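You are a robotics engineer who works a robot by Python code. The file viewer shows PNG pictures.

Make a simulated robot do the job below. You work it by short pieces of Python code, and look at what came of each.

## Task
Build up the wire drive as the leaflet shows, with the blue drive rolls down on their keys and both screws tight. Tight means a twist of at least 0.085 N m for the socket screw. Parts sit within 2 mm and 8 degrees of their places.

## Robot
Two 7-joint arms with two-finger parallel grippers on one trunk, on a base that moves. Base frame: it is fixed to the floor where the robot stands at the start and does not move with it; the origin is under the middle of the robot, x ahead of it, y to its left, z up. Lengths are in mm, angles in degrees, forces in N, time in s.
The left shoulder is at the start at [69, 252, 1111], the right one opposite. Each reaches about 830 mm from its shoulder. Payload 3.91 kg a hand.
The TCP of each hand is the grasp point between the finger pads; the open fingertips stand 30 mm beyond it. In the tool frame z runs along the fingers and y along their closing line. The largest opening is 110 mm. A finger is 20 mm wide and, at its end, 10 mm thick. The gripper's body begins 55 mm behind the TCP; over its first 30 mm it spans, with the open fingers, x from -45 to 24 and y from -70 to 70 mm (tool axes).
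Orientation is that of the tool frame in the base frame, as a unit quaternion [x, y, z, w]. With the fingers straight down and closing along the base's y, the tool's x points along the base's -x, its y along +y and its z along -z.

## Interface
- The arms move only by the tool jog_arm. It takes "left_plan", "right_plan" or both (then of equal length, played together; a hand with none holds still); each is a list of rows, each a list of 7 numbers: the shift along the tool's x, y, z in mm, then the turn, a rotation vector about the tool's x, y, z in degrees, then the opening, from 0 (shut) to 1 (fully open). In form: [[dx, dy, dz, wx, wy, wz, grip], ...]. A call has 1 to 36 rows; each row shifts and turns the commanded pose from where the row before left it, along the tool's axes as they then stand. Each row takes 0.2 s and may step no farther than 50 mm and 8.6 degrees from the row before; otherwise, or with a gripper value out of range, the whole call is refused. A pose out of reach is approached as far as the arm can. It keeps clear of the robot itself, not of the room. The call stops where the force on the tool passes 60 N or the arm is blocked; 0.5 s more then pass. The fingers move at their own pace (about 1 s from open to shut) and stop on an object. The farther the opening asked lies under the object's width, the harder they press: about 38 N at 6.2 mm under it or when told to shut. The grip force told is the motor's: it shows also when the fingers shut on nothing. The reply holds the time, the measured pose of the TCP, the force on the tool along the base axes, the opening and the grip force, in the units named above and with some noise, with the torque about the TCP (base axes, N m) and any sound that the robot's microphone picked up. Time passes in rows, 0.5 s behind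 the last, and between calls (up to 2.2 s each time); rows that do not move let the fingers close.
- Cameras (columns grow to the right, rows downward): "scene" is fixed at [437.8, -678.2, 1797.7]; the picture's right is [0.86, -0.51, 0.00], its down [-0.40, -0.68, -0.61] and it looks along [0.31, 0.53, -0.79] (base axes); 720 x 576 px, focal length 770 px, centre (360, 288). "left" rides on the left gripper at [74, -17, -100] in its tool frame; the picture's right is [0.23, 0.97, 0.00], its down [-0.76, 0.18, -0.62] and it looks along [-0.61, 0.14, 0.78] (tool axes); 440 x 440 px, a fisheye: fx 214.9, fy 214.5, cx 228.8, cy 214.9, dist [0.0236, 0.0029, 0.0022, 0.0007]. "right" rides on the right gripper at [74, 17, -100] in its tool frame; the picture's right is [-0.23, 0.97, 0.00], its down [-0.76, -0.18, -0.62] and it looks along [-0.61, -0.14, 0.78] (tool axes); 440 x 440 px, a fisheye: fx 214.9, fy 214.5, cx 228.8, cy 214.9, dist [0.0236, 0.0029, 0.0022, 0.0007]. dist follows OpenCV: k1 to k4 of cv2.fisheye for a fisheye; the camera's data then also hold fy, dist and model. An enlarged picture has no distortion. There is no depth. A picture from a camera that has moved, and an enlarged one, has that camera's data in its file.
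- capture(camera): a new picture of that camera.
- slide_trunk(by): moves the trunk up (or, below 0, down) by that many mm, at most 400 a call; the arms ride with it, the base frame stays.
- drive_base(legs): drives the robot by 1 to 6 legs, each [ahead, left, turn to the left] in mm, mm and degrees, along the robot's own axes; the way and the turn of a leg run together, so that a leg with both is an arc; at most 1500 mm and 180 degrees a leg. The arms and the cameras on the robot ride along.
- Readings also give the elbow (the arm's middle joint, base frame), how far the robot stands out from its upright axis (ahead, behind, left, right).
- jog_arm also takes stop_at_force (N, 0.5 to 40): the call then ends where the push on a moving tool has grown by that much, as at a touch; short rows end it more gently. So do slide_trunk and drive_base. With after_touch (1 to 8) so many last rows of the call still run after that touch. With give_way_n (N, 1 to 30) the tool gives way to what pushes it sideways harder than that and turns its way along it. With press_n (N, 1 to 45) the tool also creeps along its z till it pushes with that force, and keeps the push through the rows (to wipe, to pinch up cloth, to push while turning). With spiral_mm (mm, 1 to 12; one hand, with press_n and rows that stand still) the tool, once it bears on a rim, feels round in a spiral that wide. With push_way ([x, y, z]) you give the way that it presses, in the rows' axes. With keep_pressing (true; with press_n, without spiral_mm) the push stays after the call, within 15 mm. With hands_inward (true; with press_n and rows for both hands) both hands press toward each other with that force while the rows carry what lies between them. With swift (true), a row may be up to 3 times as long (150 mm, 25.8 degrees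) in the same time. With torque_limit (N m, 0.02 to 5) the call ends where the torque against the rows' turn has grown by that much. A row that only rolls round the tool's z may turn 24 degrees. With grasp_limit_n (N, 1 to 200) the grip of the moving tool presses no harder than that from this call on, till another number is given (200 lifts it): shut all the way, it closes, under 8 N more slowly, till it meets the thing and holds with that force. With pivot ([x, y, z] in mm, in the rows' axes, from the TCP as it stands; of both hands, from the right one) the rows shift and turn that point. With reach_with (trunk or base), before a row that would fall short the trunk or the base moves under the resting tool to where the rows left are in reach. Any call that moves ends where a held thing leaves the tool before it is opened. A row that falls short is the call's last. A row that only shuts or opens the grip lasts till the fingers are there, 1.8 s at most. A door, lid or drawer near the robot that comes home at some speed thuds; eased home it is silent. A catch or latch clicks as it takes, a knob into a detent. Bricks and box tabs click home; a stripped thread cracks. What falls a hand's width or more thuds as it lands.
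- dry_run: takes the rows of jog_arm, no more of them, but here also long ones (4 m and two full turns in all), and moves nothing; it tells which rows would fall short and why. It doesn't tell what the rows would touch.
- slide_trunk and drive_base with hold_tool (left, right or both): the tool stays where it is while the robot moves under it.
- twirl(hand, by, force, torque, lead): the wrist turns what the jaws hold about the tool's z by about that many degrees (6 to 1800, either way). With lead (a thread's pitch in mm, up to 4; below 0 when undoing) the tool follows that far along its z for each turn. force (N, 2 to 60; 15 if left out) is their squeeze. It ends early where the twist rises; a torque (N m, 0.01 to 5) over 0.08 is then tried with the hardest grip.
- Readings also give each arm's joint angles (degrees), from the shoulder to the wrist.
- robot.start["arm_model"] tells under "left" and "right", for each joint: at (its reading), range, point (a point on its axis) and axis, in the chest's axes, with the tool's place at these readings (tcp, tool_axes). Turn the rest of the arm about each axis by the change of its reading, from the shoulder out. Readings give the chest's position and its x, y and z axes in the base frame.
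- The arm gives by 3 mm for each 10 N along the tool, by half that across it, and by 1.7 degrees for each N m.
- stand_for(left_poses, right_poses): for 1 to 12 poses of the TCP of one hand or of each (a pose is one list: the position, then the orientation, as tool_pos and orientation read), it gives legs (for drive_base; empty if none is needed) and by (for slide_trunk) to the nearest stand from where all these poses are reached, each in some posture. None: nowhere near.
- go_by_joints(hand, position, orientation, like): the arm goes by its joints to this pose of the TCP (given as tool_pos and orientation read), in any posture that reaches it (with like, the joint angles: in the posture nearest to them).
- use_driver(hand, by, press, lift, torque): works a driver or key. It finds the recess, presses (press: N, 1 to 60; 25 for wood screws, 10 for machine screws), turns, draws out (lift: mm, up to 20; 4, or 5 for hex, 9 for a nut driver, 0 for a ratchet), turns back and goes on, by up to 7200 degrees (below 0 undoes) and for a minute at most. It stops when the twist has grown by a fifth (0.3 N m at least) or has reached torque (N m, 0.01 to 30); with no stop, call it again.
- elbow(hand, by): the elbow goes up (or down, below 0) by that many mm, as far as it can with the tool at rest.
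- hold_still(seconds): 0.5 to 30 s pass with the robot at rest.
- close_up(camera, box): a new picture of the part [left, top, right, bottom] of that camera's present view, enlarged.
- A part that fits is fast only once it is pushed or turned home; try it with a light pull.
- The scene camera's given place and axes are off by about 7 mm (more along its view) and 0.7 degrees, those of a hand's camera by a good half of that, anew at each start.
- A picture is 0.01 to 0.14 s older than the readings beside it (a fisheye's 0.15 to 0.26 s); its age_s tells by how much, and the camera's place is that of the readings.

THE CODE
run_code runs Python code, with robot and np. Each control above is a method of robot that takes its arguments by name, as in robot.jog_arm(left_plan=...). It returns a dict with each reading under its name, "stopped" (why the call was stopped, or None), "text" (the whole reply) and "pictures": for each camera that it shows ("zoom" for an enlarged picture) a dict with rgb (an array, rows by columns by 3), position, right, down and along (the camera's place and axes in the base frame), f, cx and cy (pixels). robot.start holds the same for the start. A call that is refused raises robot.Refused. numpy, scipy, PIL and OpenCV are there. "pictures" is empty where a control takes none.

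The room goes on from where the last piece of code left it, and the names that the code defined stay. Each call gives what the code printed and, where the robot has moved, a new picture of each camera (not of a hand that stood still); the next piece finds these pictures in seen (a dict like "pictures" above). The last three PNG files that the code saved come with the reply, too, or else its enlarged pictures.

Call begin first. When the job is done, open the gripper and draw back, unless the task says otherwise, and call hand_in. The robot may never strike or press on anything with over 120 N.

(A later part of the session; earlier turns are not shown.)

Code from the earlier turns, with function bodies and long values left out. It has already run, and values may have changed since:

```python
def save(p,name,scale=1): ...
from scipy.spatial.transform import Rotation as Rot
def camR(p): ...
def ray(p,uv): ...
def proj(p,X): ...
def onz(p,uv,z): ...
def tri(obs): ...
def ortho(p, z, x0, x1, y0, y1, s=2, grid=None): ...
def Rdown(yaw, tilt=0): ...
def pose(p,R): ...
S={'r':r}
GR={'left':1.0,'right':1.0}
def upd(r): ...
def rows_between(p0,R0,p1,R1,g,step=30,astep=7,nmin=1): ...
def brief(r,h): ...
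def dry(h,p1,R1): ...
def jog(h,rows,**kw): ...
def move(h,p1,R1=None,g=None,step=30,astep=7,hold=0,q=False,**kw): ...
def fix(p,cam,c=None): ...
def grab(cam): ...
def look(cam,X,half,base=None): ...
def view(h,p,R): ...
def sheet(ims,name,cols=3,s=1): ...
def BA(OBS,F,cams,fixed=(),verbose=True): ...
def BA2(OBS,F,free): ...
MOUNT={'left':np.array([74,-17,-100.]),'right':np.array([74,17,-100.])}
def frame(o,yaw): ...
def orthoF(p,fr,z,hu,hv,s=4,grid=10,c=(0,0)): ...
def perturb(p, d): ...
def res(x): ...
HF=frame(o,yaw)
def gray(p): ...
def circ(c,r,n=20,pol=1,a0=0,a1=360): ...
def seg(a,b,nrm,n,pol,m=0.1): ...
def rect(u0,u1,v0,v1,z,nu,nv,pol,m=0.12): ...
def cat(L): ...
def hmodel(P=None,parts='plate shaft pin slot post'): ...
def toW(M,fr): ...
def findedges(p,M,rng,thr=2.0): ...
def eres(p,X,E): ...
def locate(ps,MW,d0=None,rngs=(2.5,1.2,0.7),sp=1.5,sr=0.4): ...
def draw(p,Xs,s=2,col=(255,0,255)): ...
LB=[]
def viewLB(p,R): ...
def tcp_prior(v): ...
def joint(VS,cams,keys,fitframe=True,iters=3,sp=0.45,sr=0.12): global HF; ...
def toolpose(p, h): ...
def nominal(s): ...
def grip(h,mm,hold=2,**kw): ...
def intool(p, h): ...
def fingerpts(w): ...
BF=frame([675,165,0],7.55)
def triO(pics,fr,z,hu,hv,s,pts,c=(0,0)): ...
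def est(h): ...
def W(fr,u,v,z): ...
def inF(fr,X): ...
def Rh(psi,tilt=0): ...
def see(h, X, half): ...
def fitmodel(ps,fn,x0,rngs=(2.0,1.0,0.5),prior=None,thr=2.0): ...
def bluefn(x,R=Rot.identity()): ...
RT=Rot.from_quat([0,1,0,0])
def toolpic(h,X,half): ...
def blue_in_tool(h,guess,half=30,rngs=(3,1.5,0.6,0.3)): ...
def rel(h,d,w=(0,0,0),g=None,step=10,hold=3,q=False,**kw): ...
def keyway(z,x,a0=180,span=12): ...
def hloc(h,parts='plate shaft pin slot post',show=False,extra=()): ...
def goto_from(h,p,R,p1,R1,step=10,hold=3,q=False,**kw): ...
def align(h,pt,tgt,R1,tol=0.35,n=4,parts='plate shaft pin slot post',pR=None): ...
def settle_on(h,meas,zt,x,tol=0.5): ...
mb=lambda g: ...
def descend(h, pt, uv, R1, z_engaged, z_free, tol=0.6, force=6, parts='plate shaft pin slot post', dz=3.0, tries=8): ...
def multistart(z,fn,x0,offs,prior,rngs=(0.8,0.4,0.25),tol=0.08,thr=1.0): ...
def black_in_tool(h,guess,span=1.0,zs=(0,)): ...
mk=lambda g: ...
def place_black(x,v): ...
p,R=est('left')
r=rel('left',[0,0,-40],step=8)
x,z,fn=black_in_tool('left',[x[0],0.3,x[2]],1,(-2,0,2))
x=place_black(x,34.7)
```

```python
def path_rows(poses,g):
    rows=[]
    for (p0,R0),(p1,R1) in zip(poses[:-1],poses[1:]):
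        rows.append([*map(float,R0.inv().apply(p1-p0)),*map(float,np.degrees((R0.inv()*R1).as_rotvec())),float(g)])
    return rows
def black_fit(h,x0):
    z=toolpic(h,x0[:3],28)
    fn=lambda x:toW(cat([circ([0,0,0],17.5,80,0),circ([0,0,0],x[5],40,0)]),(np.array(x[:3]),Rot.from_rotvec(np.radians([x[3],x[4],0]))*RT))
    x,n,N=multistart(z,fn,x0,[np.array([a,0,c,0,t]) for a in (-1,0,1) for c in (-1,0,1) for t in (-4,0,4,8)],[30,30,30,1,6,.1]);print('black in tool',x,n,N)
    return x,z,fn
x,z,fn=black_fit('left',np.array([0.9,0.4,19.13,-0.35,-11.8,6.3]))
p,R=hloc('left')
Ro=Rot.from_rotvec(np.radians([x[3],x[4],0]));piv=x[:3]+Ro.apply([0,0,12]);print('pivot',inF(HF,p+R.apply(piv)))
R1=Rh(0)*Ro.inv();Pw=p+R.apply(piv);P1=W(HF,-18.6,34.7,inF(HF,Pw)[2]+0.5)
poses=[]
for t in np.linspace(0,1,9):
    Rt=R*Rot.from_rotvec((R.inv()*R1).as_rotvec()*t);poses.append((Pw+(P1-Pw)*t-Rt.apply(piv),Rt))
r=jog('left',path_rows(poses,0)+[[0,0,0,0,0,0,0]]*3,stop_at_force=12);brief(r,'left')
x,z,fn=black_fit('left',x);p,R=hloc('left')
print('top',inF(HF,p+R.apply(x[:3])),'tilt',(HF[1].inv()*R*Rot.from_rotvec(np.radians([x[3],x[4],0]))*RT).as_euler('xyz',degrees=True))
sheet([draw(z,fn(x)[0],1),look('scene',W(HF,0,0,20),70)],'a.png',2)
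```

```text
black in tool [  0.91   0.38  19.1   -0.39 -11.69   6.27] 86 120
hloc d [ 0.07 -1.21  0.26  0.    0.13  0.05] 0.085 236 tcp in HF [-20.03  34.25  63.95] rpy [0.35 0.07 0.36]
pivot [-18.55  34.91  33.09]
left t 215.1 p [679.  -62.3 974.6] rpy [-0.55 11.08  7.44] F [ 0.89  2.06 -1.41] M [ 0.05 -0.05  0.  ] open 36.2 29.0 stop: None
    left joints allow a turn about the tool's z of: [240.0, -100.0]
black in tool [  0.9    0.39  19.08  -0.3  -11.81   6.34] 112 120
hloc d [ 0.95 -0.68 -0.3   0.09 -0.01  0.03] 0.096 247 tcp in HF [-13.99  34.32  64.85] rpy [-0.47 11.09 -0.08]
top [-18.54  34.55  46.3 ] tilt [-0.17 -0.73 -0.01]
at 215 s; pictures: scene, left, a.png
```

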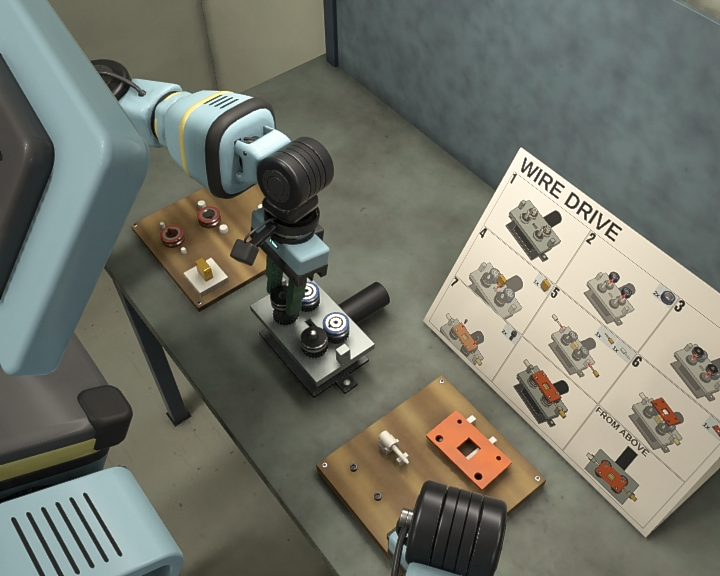

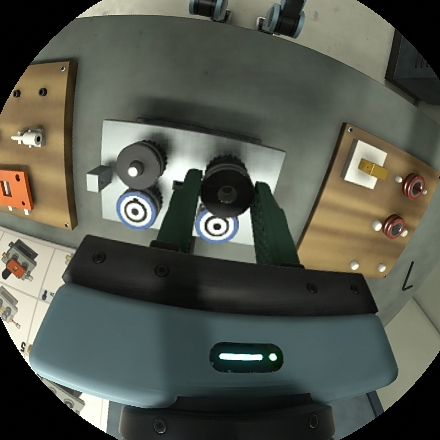

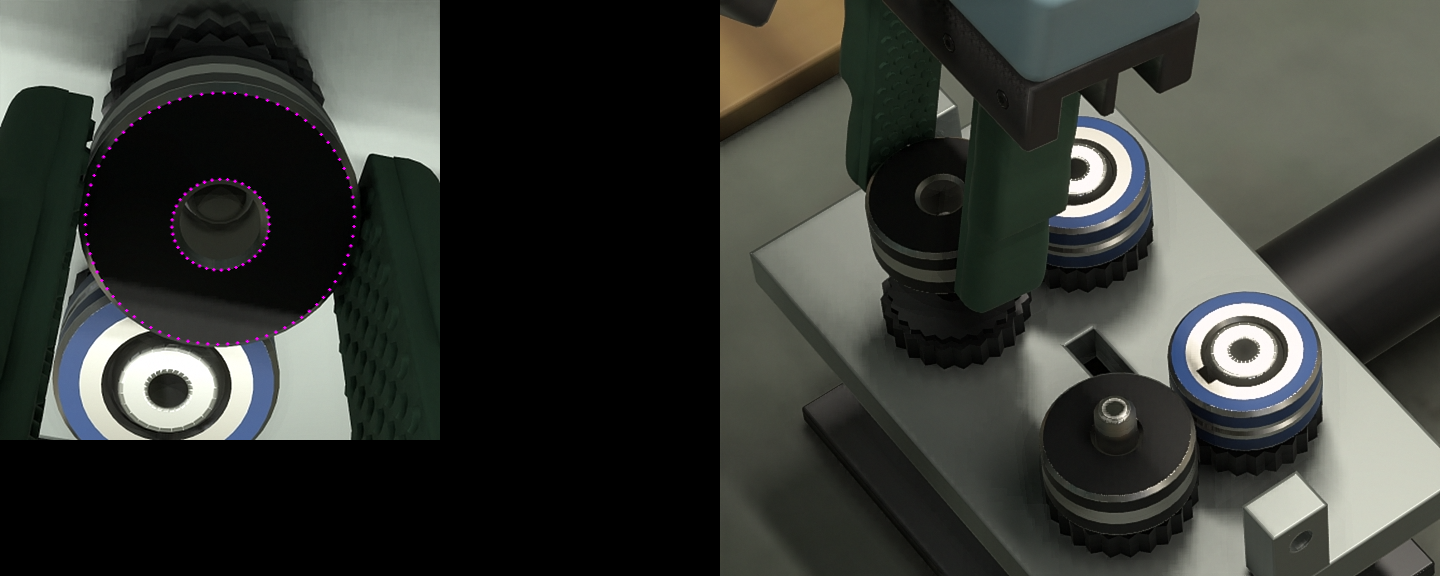

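```python
def relW(h,dw,R=None,**kw):
    if R is None:R=est(h)[1]
    return rel(h,R.inv().apply(HF[1].apply(dw)),**kw)
r=relW('left',[0,0,-25],R,step=1.0,stop_at_force=8)
x,z,fn=black_fit('left',x);p,R=hloc('left');top=inF(HF,p+R.apply(x[:3]))
print('top',top,'tilt',(HF[1].inv()*R*Rot.from_rotvec(np.radians([x[3],x[4],0]))*RT).as_euler('xyz',degrees=True))
if top[2]<27:
    grip('left',44,2);relW('left',[0,0,55],R)
    r=move('left',W(HF,35,0,95),Rh(0),hold=3);p,R=hloc('left')
    for v in (1,-1):
        x,z,fn=black_in_tool('left',R.inv().apply(W(HF,-18.63,v*34.73,26)-p));print('roll top in HF',inF(HF,p+R.apply(x[:3])))
sheet([S['ps'][0],look('scene',W(HF,0,0,20),70)],'a.png',2)
```

```text
left t 220.8 p [680.5 -61.9 951.8] rpy [-0.54 11.31  7.32] F [-0.1  0.4 -0.3] M [0.01 0.04 0.01] open 36.2 28.9 stop: stopped in row 26 (left hand): the force on the tool changed by as much as was asked; the commanded pose now lies on the row's line, as far along as the tool got
    left joints allow a turn about the tool's z of: [240.0, -100.0] | stopped in row 26 (left hand): the force on the tool changed by as much as was asked; the commanded pose now lies on the row's line, as far along as the tool got
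black in tool [  0.85   0.39  19.12  -0.33 -11.66   6.33] 105 120
hloc d [ 0.09 -0.71  1.05  0.09  0.07  0.04] 0.117 230 tcp in HF [-13.59  34.31  43.8 ] rpy [-0.38 11.39 -0.12]
top [-18.2   34.58  25.22] tilt [-0.05 -0.28 -0.08]
left t 221.6 p [680.5 -61.9 951.8] rpy [-0.54 11.31  7.32] F [ 0.21 -0.15 -0.36] M [0.   0.01 0.02] open 44.5 0.1 stop: None
    left joints allow a turn about the tool's z of: [240.0, -100.0]
left t 223.4 p [ 678.7  -62.3 1006.5] rpy [-0.54 11.31  7.32] F [ 0.36 -0.11  0.31] M [-0.01  0.01 -0.02] open 44.5 0.1 stop: None
    left joints allow a turn about the tool's z of: [240.0, -100.0]
left t 224.6 p [ 732.9  -90.6 1004.2] rpy [-0.23  0.01  7.34] F [ 0.42 -0.6  -0.07] M [-0.02 -0.01  0.03] open 44.5 0.1 stop: None
    left joints allow a turn about the tool's z of: [240.0, -100.0]
hloc d [-0.13 -0.57  0.39  0.   -0.05  0.03] 0.075 332 tcp in HF [35.36 -0.7  94.91] rpy [-0.17  0.13 -0.17]
black in tool [53.66 35.62 69.56 -2.52  0.02  6.38] 62 120
roll top in HF [-18.36  34.87  25.37]
black in tool [ 53.78 -34.37  69.58   8.    -7.57   6.23] 65 120
roll top in HF [-18.69 -35.12  25.55]
at 225 s; pictures: scene, left, a.png
```

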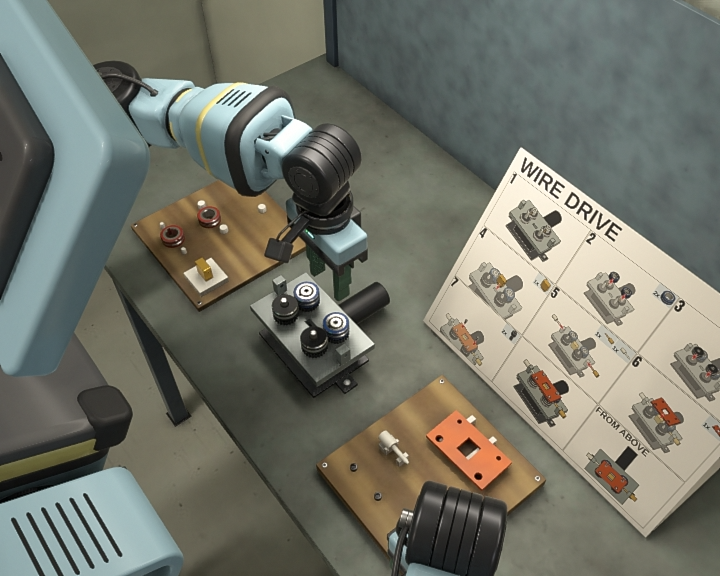

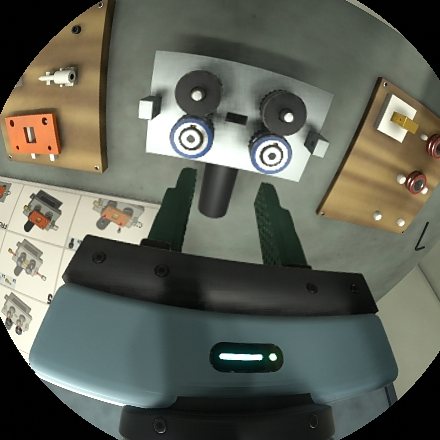

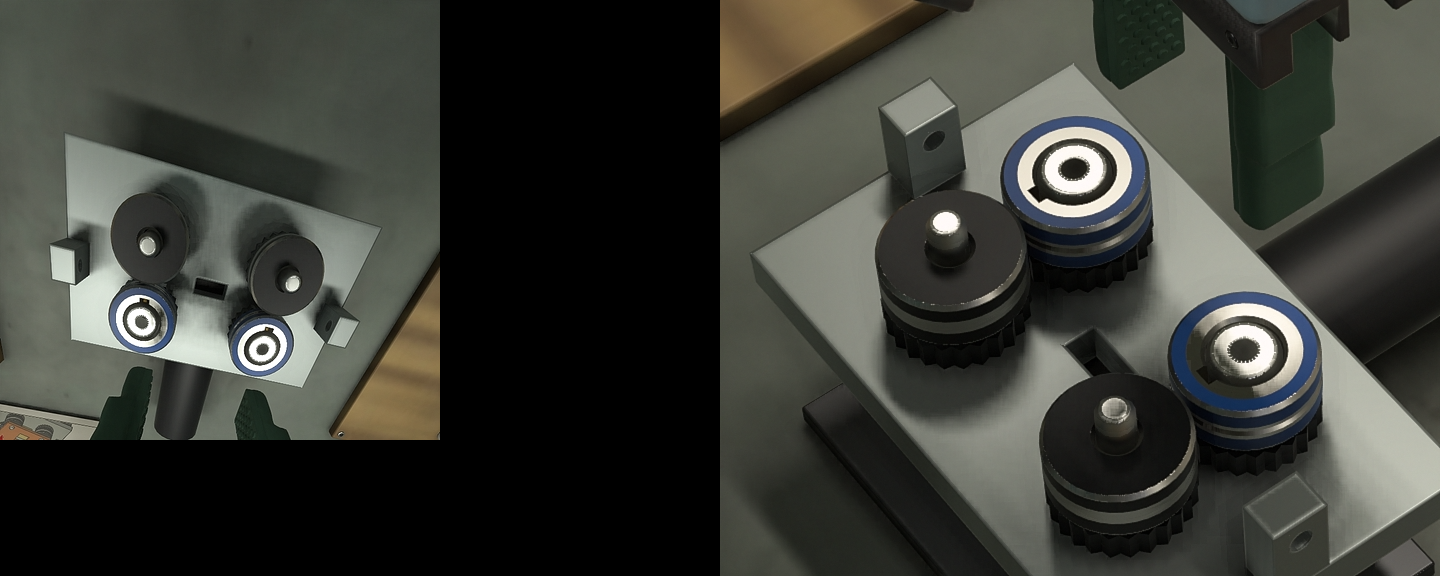

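```python
GR['left']=34/110
move('left',W(BF,-70.7,-62.4,1005),Rh(-90),q=True)
r=move('left',W(BF,-70.7,-62.4,945),Rh(-90),hold=3)
z2=see('left',W(BF,-70.7,-62.4,888),36)
sheet([z2,orthoF(z2,BF,898,22,22,10,5,(-70,-62))],'a.png',3,1.8)
sheet([v['guide'] for v in LB],'b.png',4)
```

```text
left t 228.7 p [616.3  97.9 942.7] rpy [ -0.08   0.09 -82.3 ] F [-0.15 -0.04 -0.51] M [0.02 0.03 0.  ] open 33.9 0.0 stop: None
    left joints allow a turn about the tool's z of: [150.0, -180.0]
at 229 s; pictures: scene, left, a.png, b.png
```

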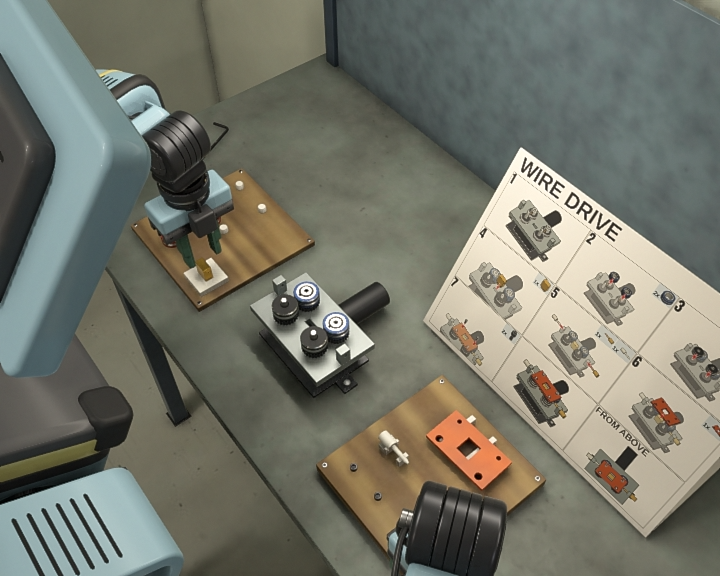

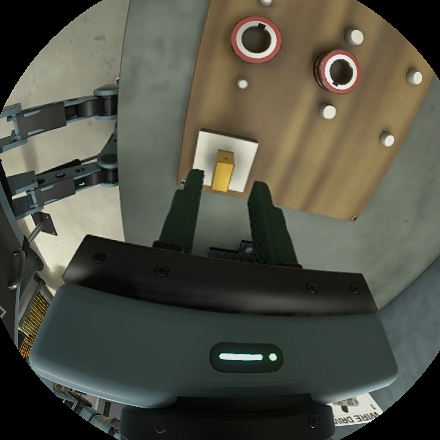

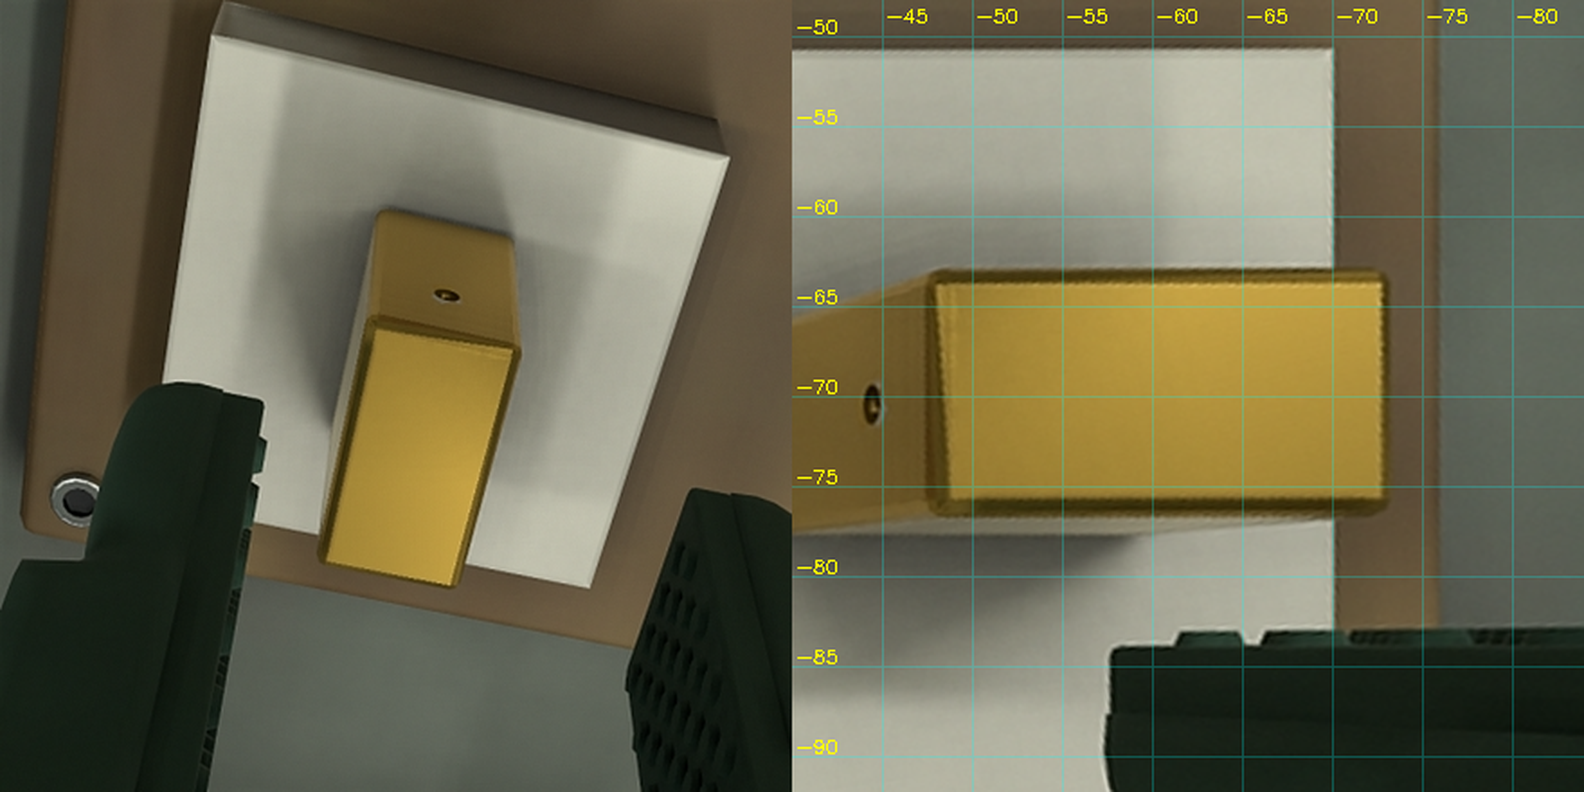

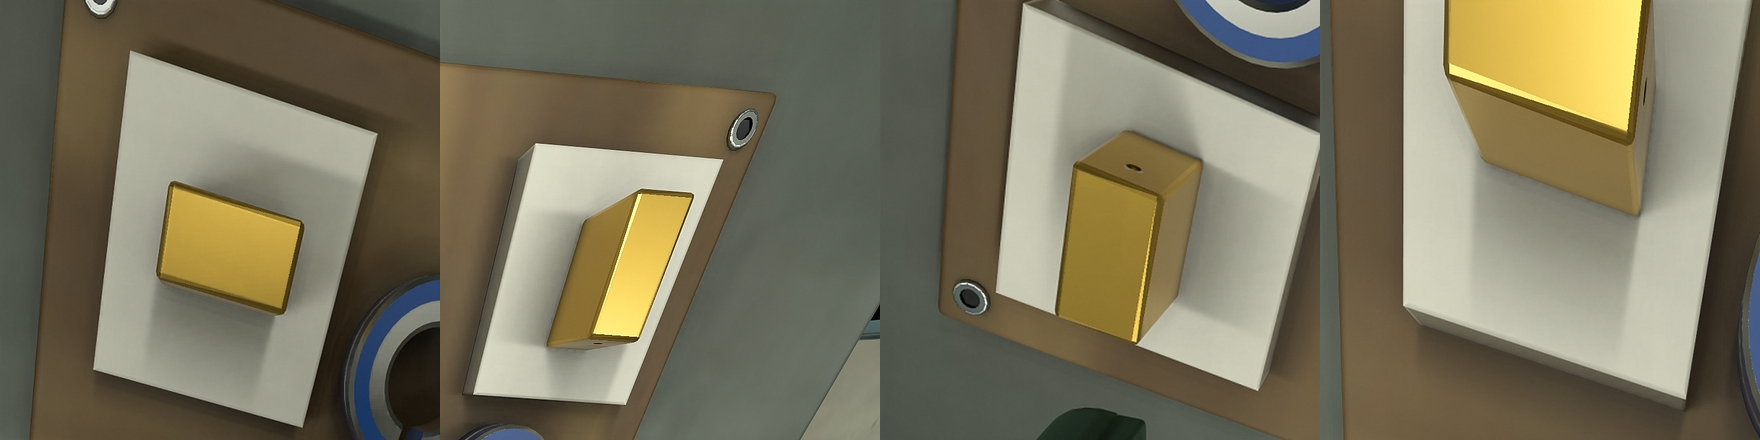

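```python
def guidefn(x):
    # object frame: x along the guide's length, origin at the top centre
    L=rect(-12,12,-6,6,0,8,16,-1,.15);M=cat([L[1],L[2],L[3]]+[seg([-13,-6,-1],[-13,6,-1],[-1,0,0],8,0,.15)])
    return toW(M,(np.array(x[:3]),Rot.from_rotvec(np.radians(x[3:6]))*RT))
def guide_in_tool(h,guess,span=2):
    z=toolpic(h,np.array(guess)+[0,0,10],32);g=np.arange(-span,span+.01,1.0);dv=np.array(guess)-MOUNT[h];dv=dv/dv[2]
    x,n,N=multistart(z,guidefn,[*guess,0,0,0],[np.array([a,b,0])+c*dv for a in g for b in g for c in (-2,0,2)],[30,30,30,.3,.3,5]);print('guide in tool',x,n,N)
    return x,z
p,R=est('left')
x,z=guide_in_tool('left',R.inv().apply(W(BF,-69.7,-60.6,898)-p));im0=draw(z,guidefn(x)[0],1)
mg=lambda g:guide_in_tool('left',g)[0]
x=settle_on('left',mg,14,x,0.6)
x,z=guide_in_tool('left',x[:3],1)
sheet([im0,draw(z,guidefn(x)[0],1)],'a.png',2,1.5)
```

```text
guide in tool [-1.31 -3.25 45.   -0.   -0.01  0.27] 40 40
left t 231.6 p [611.8  93.5 915.9] rpy [ -0.08   0.09 -82.3 ] F [ 0.26 -0.04  0.05] M [ 0.01 -0.03  0.03] open 33.9 0.0 stop: None
    left joints allow a turn about the tool's z of: [150.0, -180.0]
numpy/_core/fromnumeric.py:3860: RuntimeWarning: Mean of empty slice.
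  return _methods._mean(a, axis=axis, dtype=dtype,
numpy/_core/_methods.py:144: RuntimeWarning: invalid value encountered in scalar divide
  ret = ret.dtype.type(ret / rcount)
guide in tool [ 0.5   1.09 18.64  0.03  0.    0.32] 19 40
guide in tool [ 1.96  0.31 19.06  0.06 -1.05  0.42] 37 40
guide in tool [ 1.75  0.31 19.49  0.06 -1.21  0.42] 37 40
at 233 s; pictures: scene, left, a.png
```

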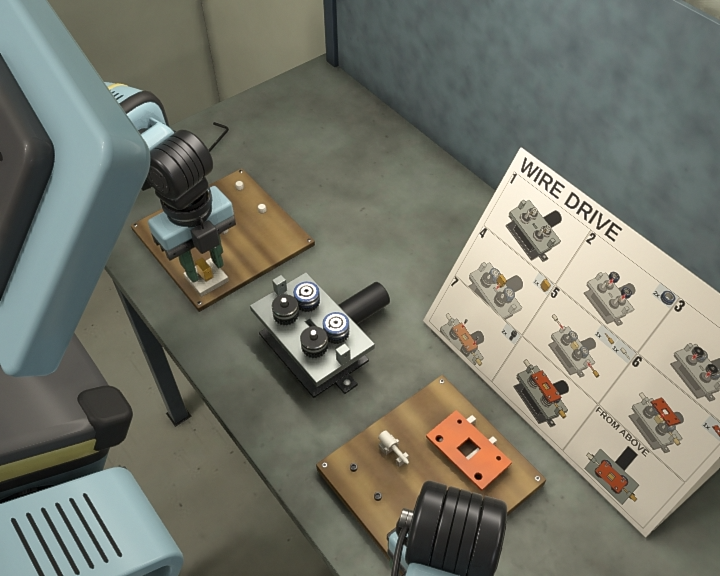

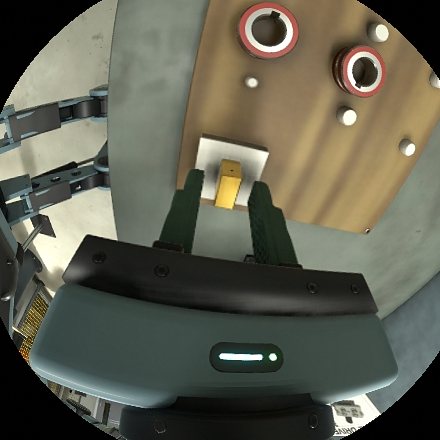

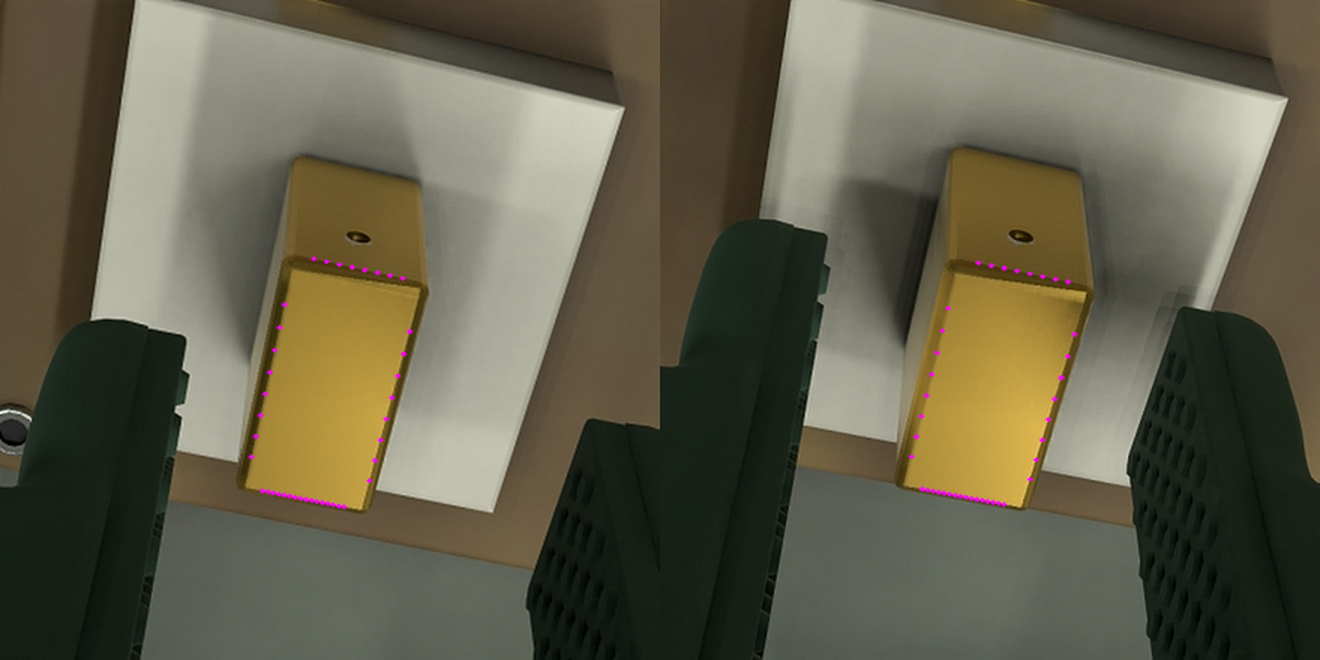

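```python
r=rel('left',[1.5,0,4.5],step=3)
x,z=guide_in_tool('left',[0,0.3,15],2)
r=grip('left',0,2,grasp_limit_n=38)
r=rel('left',[0,0,-16],step=1.5,stop_at_force=12)
if not r['stopped']: r=rel('left',[0,0,-30],step=10)
x,z=guide_in_tool('left',x[:3],1)
p,R=est('left')
sheet([draw(z,guidefn(x)[0],1),look('scene',p+R.apply([0,0,35]),45)],'a.png',2,1.3)
```

```text
left t 233.6 p [614.3  93.6 910.4] rpy [ -0.08   0.09 -82.3 ] F [0.07 0.08 0.24] M [0.   0.03 0.01] open 33.9 0.1 stop: None
    left joints allow a turn about the tool's z of: [150.0, -180.0]
guide in tool [ 0.97 -0.04 15.27  0.04 -0.75  0.41] 39 40
left t 234.8 p [614.4  93.6 910.5] rpy [ -0.08   0.09 -82.3 ] F [-0.01 -0.18  0.17] M [-0.04 -0.01  0.01] open 13.0 37.6 stop: None
    left joints allow a turn about the tool's z of: [150.0, -180.0]
left t 237.8 p [613.3  93.6 928.3] rpy [ -0.08   0.09 -82.3 ] F [-0.06  0.35 -0.81] M [ 0.    0.02 -0.01] open 13.0 37.8 stop: None
    left joints allow a turn about the tool's z of: [150.0, -180.0]
left t 239.1 p [611.7  94.1 957.9] rpy [ -0.08   0.09 -82.3 ] F [-0.47  0.51 -0.72] M [ 0.02 -0.03  0.03] open 13.0 38.2 stop: None
    left joints allow a turn about the tool's z of: [150.0, -180.0]
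guide in tool [ 1.66  0.33 14.43  0.01  0.01 -0.38] 37 40
at 239 s; pictures: scene, left, a.png
```

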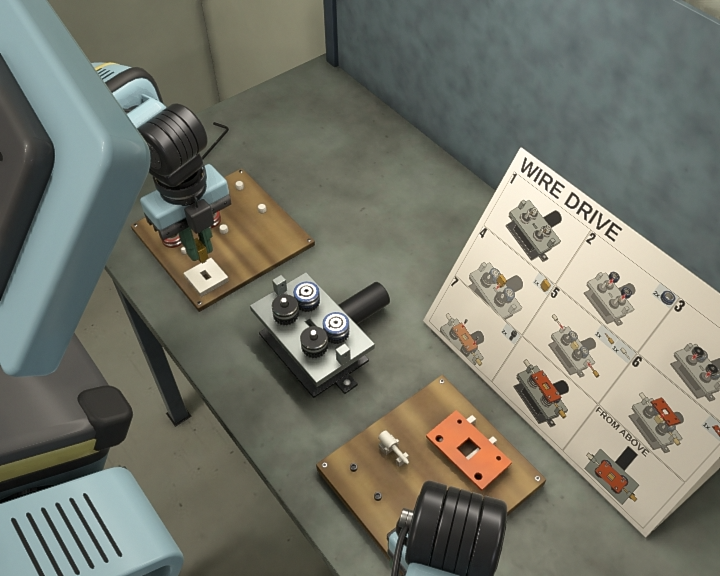

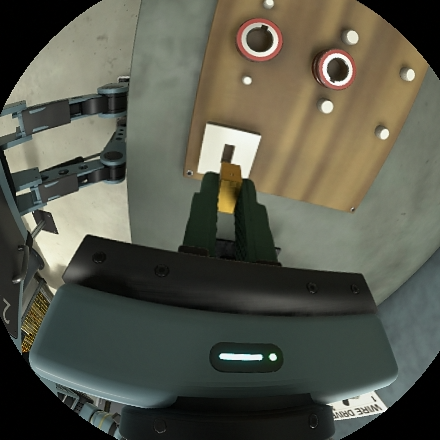

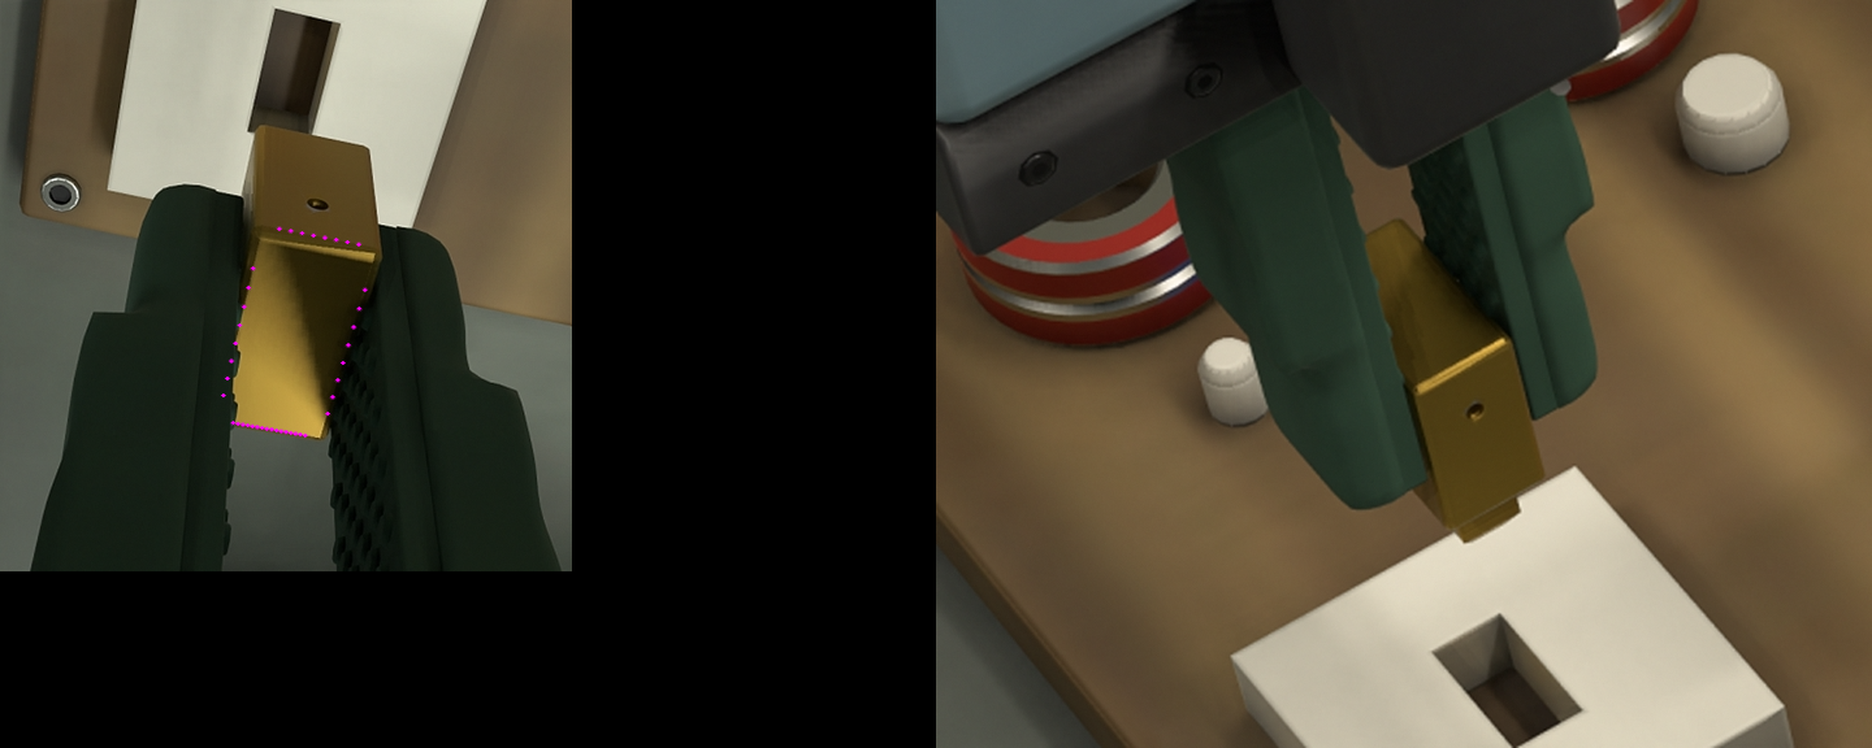

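```python
xg=np.array([1.2,0.3,15.0])
p,R=est('left');move('left',[p[0],p[1],1015],R,q=True)
move('left',W(HF,0,0,105),Rh(-90),q=True)
r=move('left',W(HF,0,0,90),Rh(-90),hold=3)
p,R=align('left',xg,[0,0,55],Rh(-90),tol=1.0,n=2)
p,R=align('left',xg,[0,0,38],Rh(-90),tol=0.4,n=4,pR=(p,R))
x,z=guide_in_tool('left',xg,1)
sheet([draw(z,guidefn(x)[0],1)]+[draw(q,S['MW'][0],1) for q in S['ps']],'a.png',2,1.3)
sheet([look('scene',W(HF,0,0,20),45)],'b.png')
```

```text
left t 242.8 p [ 697.1  -94.5 1001.2] rpy [  0.01   0.16 -82.3 ] F [ 0.36 -0.12 -1.28] M [ 0.01 -0.01 -0.01] open 13.0 37.8 stop: None
    left joints allow a turn about the tool's z of: [160.0, -210.0]
hloc d [ 0.21 -0.52  0.    0.19 -0.24 -0.09] 0.065 254 tcp in HF [-0.57 -0.32 91.34] rpy [  0.32   0.42 -89.85]
  err [-0.19  0.99 21.35] 0.55
hloc d [-0.17  0.05  0.25  0.43 -0.09 -0.02] 0.069 236 tcp in HF [-0.44 -1.01 68.14] rpy [ -0.03   0.08 -89.83]
  err [-0.15  0.21 -1.86] 0.2
hloc d [-0.21 -0.06 -0.41  0.21 -0.34 -0.17] 0.075 242 tcp in HF [ 0.05 -0.14 68.69] rpy [  0.05  -0.   -90.41]
  err [ 0.38  1.06 -1.31] 0.41
  err [ 0.38  1.06 15.69] 0.41
hloc d [-0.29 -0.13  0.85  0.3  -0.12 -0.07] 0.066 219 tcp in HF [ 0.51 -0.22 52.16] rpy [ -0.32  -0.39 -89.86]
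  err [ 0.72  0.88 -0.85] 0.52
hloc d [-0.13  0.63  0.47  0.25 -0.33 -0.11] 0.078 220 tcp in HF [-1.07 -1.03 53.33] rpy [  0.1   -0.08 -89.89]
  err [-0.75  0.15  0.33] 0.17
hloc d [-0.09  0.03  0.41  0.17 -0.27 -0.16] 0.064 227 tcp in HF [-0.06 -2.02 53.49] rpy [  0.    -0.05 -89.88]
  err [ 0.23 -0.83  0.49] 0.13
hloc d [ 0.07  0.3   0.37  0.14 -0.19 -0.23] 0.081 228 tcp in HF [ 0.38 -1.48 53.3 ] rpy [  0.35   0.35 -90.43]
  err [ 0.78 -0.19  0.31] 0.65
guide in tool [ 1.64  0.35 14.44 -0.   -0.03 -0.31] 34 40
at 249 s; pictures: scene, left, a.png, b.png
```

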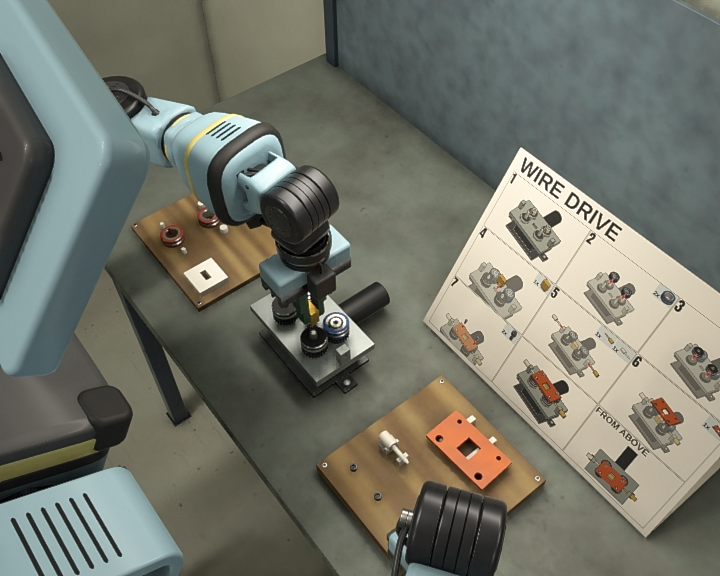

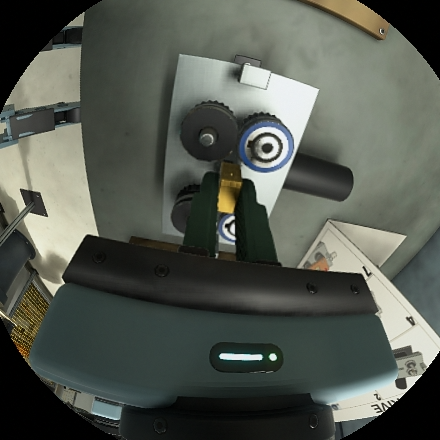

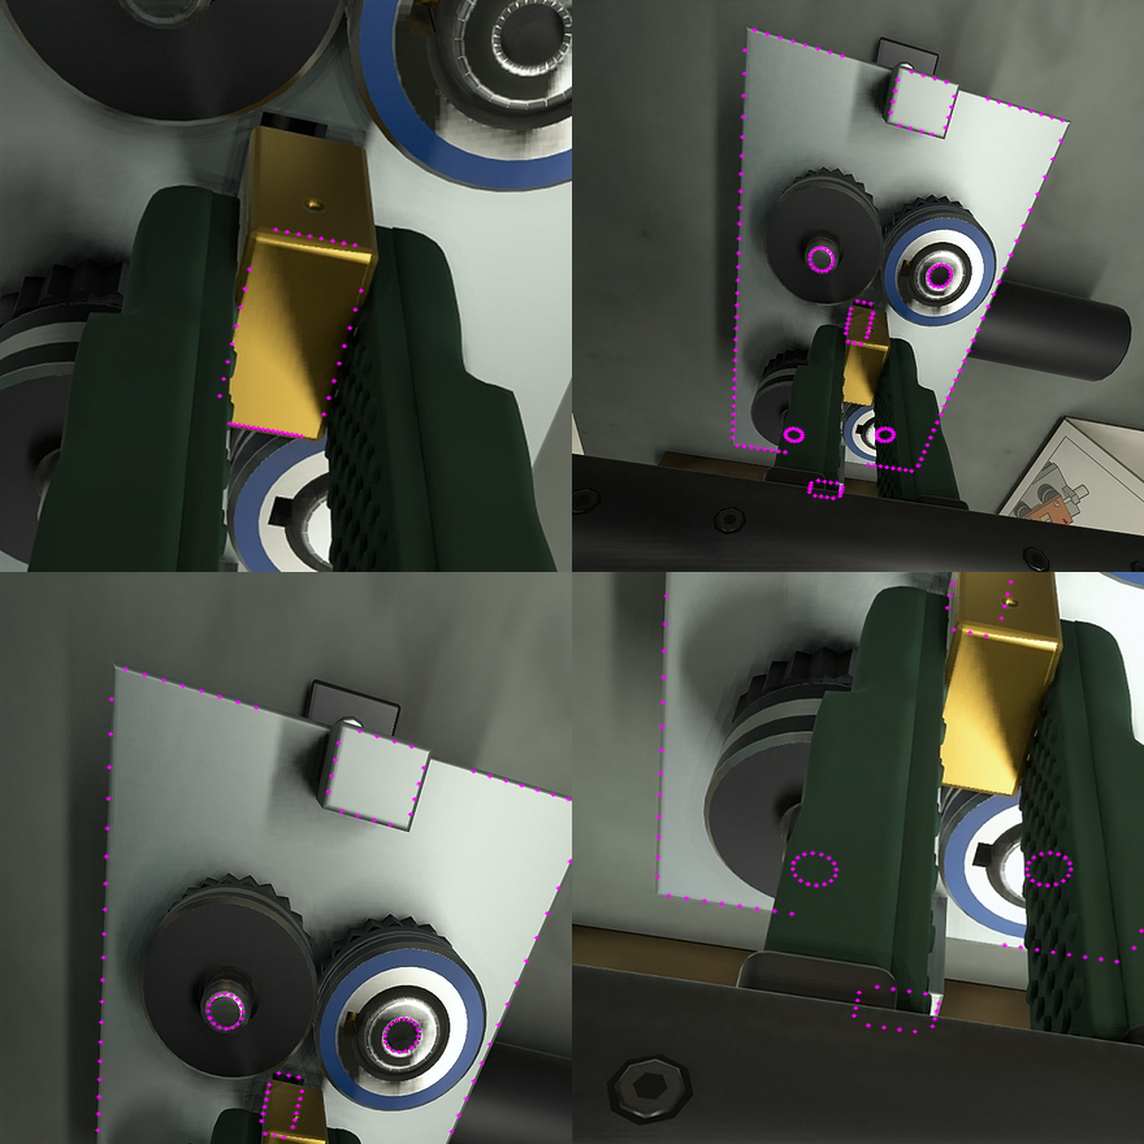

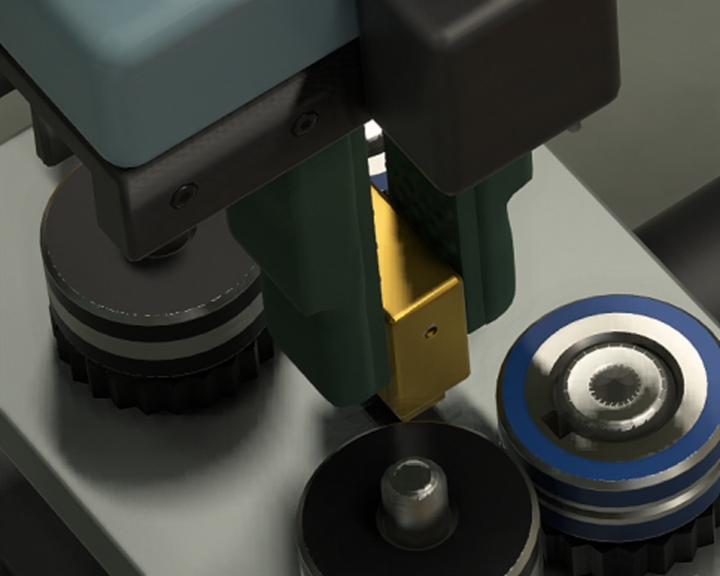

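```python
r=jog('left',[[0,0,0,0,0,0,0]]*20,press_n=8,spiral_mm=2);brief(r,'left')
p,R=hloc('left');x,z=guide_in_tool('left',xg,1);print('top',inF(HF,p+R.apply(x[:3])))
sheet([draw(z,guidefn(x)[0],1),look('scene',W(HF,0,0,20),45)],'a.png',2)
```

```text
left t 264.2 p [696.3 -95.3 950.2] rpy [  0.78  -0.54 -82.71] F [-0.59 -2.54  6.47] M [-0.03 -0.06  0.01] open 13.0 38.0 stop: stopped in row 20 (left hand): it sank and bears again, or is held from two sides; the commanded pose is now the measured one
    left joints allow a turn about the tool's z of: [160.0, -180.0] | the left tool went since the first touch: [-1.2, 0.2, 0.2] | stopped in row 20 (left hand): it sank and bears again, or is held from two sides; the commanded pose is now the measured one
hloc d [-0.08 -0.38  0.38  0.22 -0.39 -0.11] 0.113 215 tcp in HF [-1.24 -1.42 40.09] rpy [  1.18  -0.41 -90.45]
guide in tool [ 1.69  0.35 14.31 -0.04  0.05 -0.27] 30 40
top [-0.58  0.16 25.78]
at 264 s; pictures: scene, left, a.png
```

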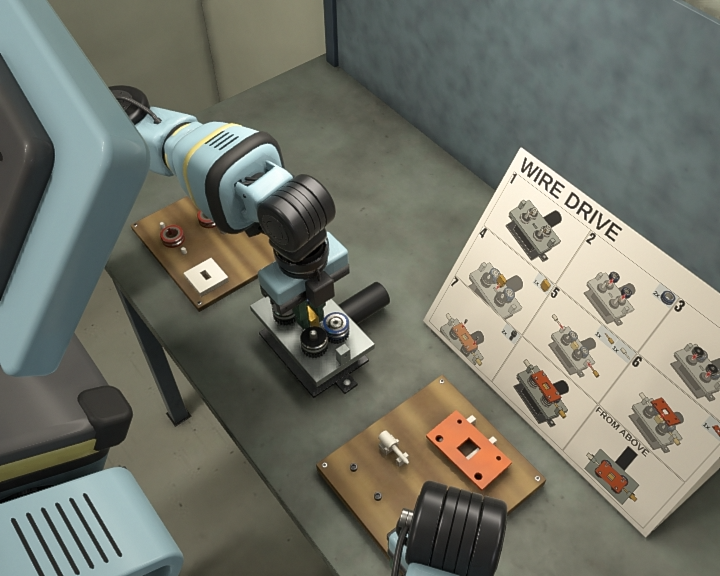

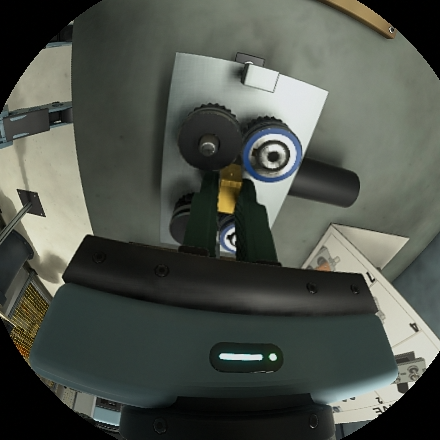

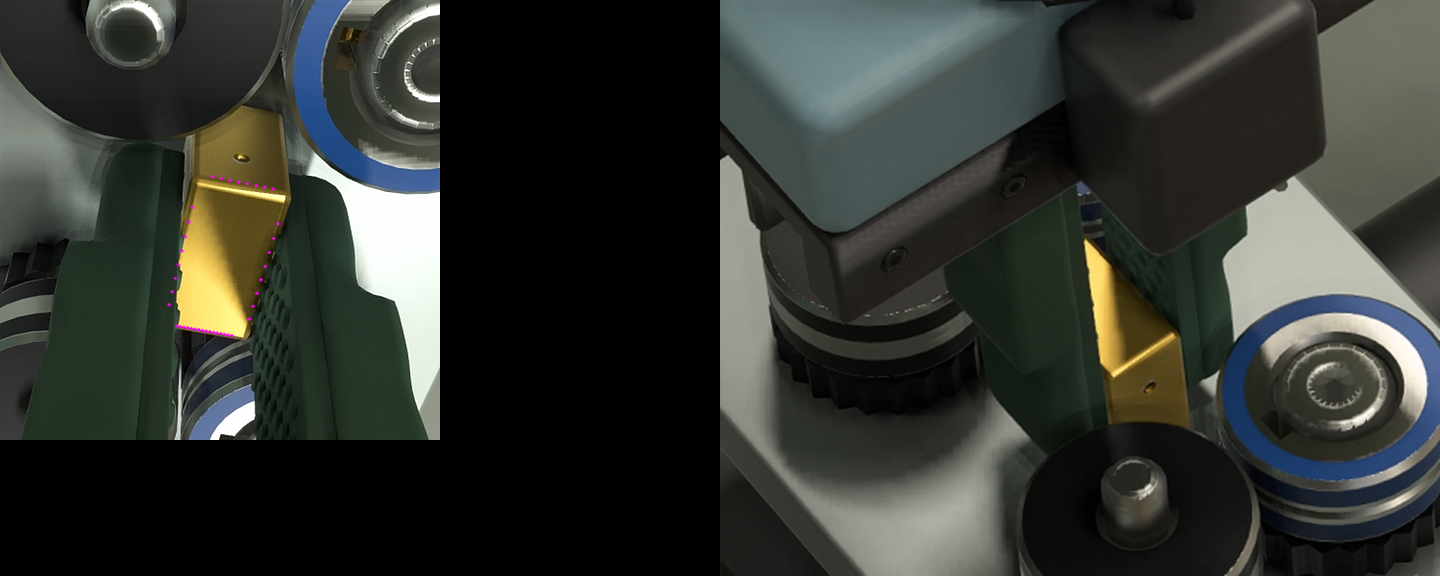

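```python
r=grip('left',23,2)
r=rel('left',[0,0,-55],step=8)
r=move('left',W(HF,35,0,95),Rh(0),hold=3);p,R=hloc('left','plate shaft pin post')
z=S['ps'][0]
sheet([orthoF(z,HF,25.8,55,90,4),look('scene',W(HF,0,0,20),70)],'a.png',2)
for X in ([705,-310,900],[725,-400,900],[800,-360,900],[650,-350,900]):
    for psi in (0,-90): print(X,psi,dry('left',X,Rh(psi))[:150])
```

```text
left t 265.1 p [695.9 -95.5 949.4] rpy [  0.78  -0.54 -82.71] F [ 0.31 -0.43 -0.01] M [0. 0. 0.] open 23.2 0.1 stop: None
    left joints allow a turn about the tool's z of: [160.0, -180.0]
left t 267.2 p [ 695.8  -93.8 1005.7] rpy [  0.78  -0.54 -82.79] F [-0.02 -0.04  0.29] M [-0.01  0.02 -0.01] open 23.2 0.2 stop: None
    left joints allow a turn about the tool's z of: [160.0, -180.0]
left t 270.5 p [ 733.6  -91.2 1002.7] rpy [0.02 0.23 7.57] F [0.09 0.04 0.21] M [ 0.02 -0.01 -0.02] open 23.2 0.0 stop: None
    left joints allow a turn about the tool's z of: [240.0, -100.0]
hloc d [ 0.03 -0.2  -0.26 -0.01  0.05  0.02] 0.077 295 tcp in HF [35.94 -1.44 93.31] rpy [0.17 0.32 0.04]
[705, -310, 900] 0 left hand would fall short: row 5, 6, 7 (row 5: the arm would meet the robot's body; short by 36.0 mm and 0.0 degrees; no clear posture reaches the la
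[705, -310, 900] -90 left hand would fall short: row 8, 9, 10, 11, 12 (row 8: the arm would meet the robot's body; short by 20.0 mm and 7.0 degrees; no clear posture reach
[725, -400, 900] 0 left hand would fall short: row 4, 5, 6, 7, 8, 9 (row 4: the arm would meet the robot's body; short by 25.0 mm and 0.0 degrees; no clear posture reach
[725, -400, 900] -90 left hand would fall short: row 5, 6, 7, 8, 9, 10, 11, 12 (row 5: the arm would meet the robot's body; short by 15.0 mm and 4.0 degrees; no clear post
[800, -360, 900] 0 left hand would fall short: row 3, 4, 5, 6, 7, 8 (row 3: the arm would meet the robot's body; short by 6.0 mm and 0.0 degrees; no clear posture reache
[800, -360, 900] -90 left hand would fall short: row 5, 6, 7, 8, 9, 10, 11, 12 (row 5: the arm would meet the robot's body; short by 19.0 mm and 6.0 degrees; no clear post
[650, -350, 900] 0 left hand would fall short: row 5, 6, 7, 8 (row 5: the arm would meet the robot's body; short by 25.0 mm and 0.0 degrees; no clear posture reaches the
[650, -350, 900] -90 left hand would fall short: row 7, 8, 9, 10, 11, 12 (row 7: the arm would meet the robot's body; short by 11.0 mm and 4.0 degrees; no clear posture re
at 271 s; pictures: scene, left, a.png
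```

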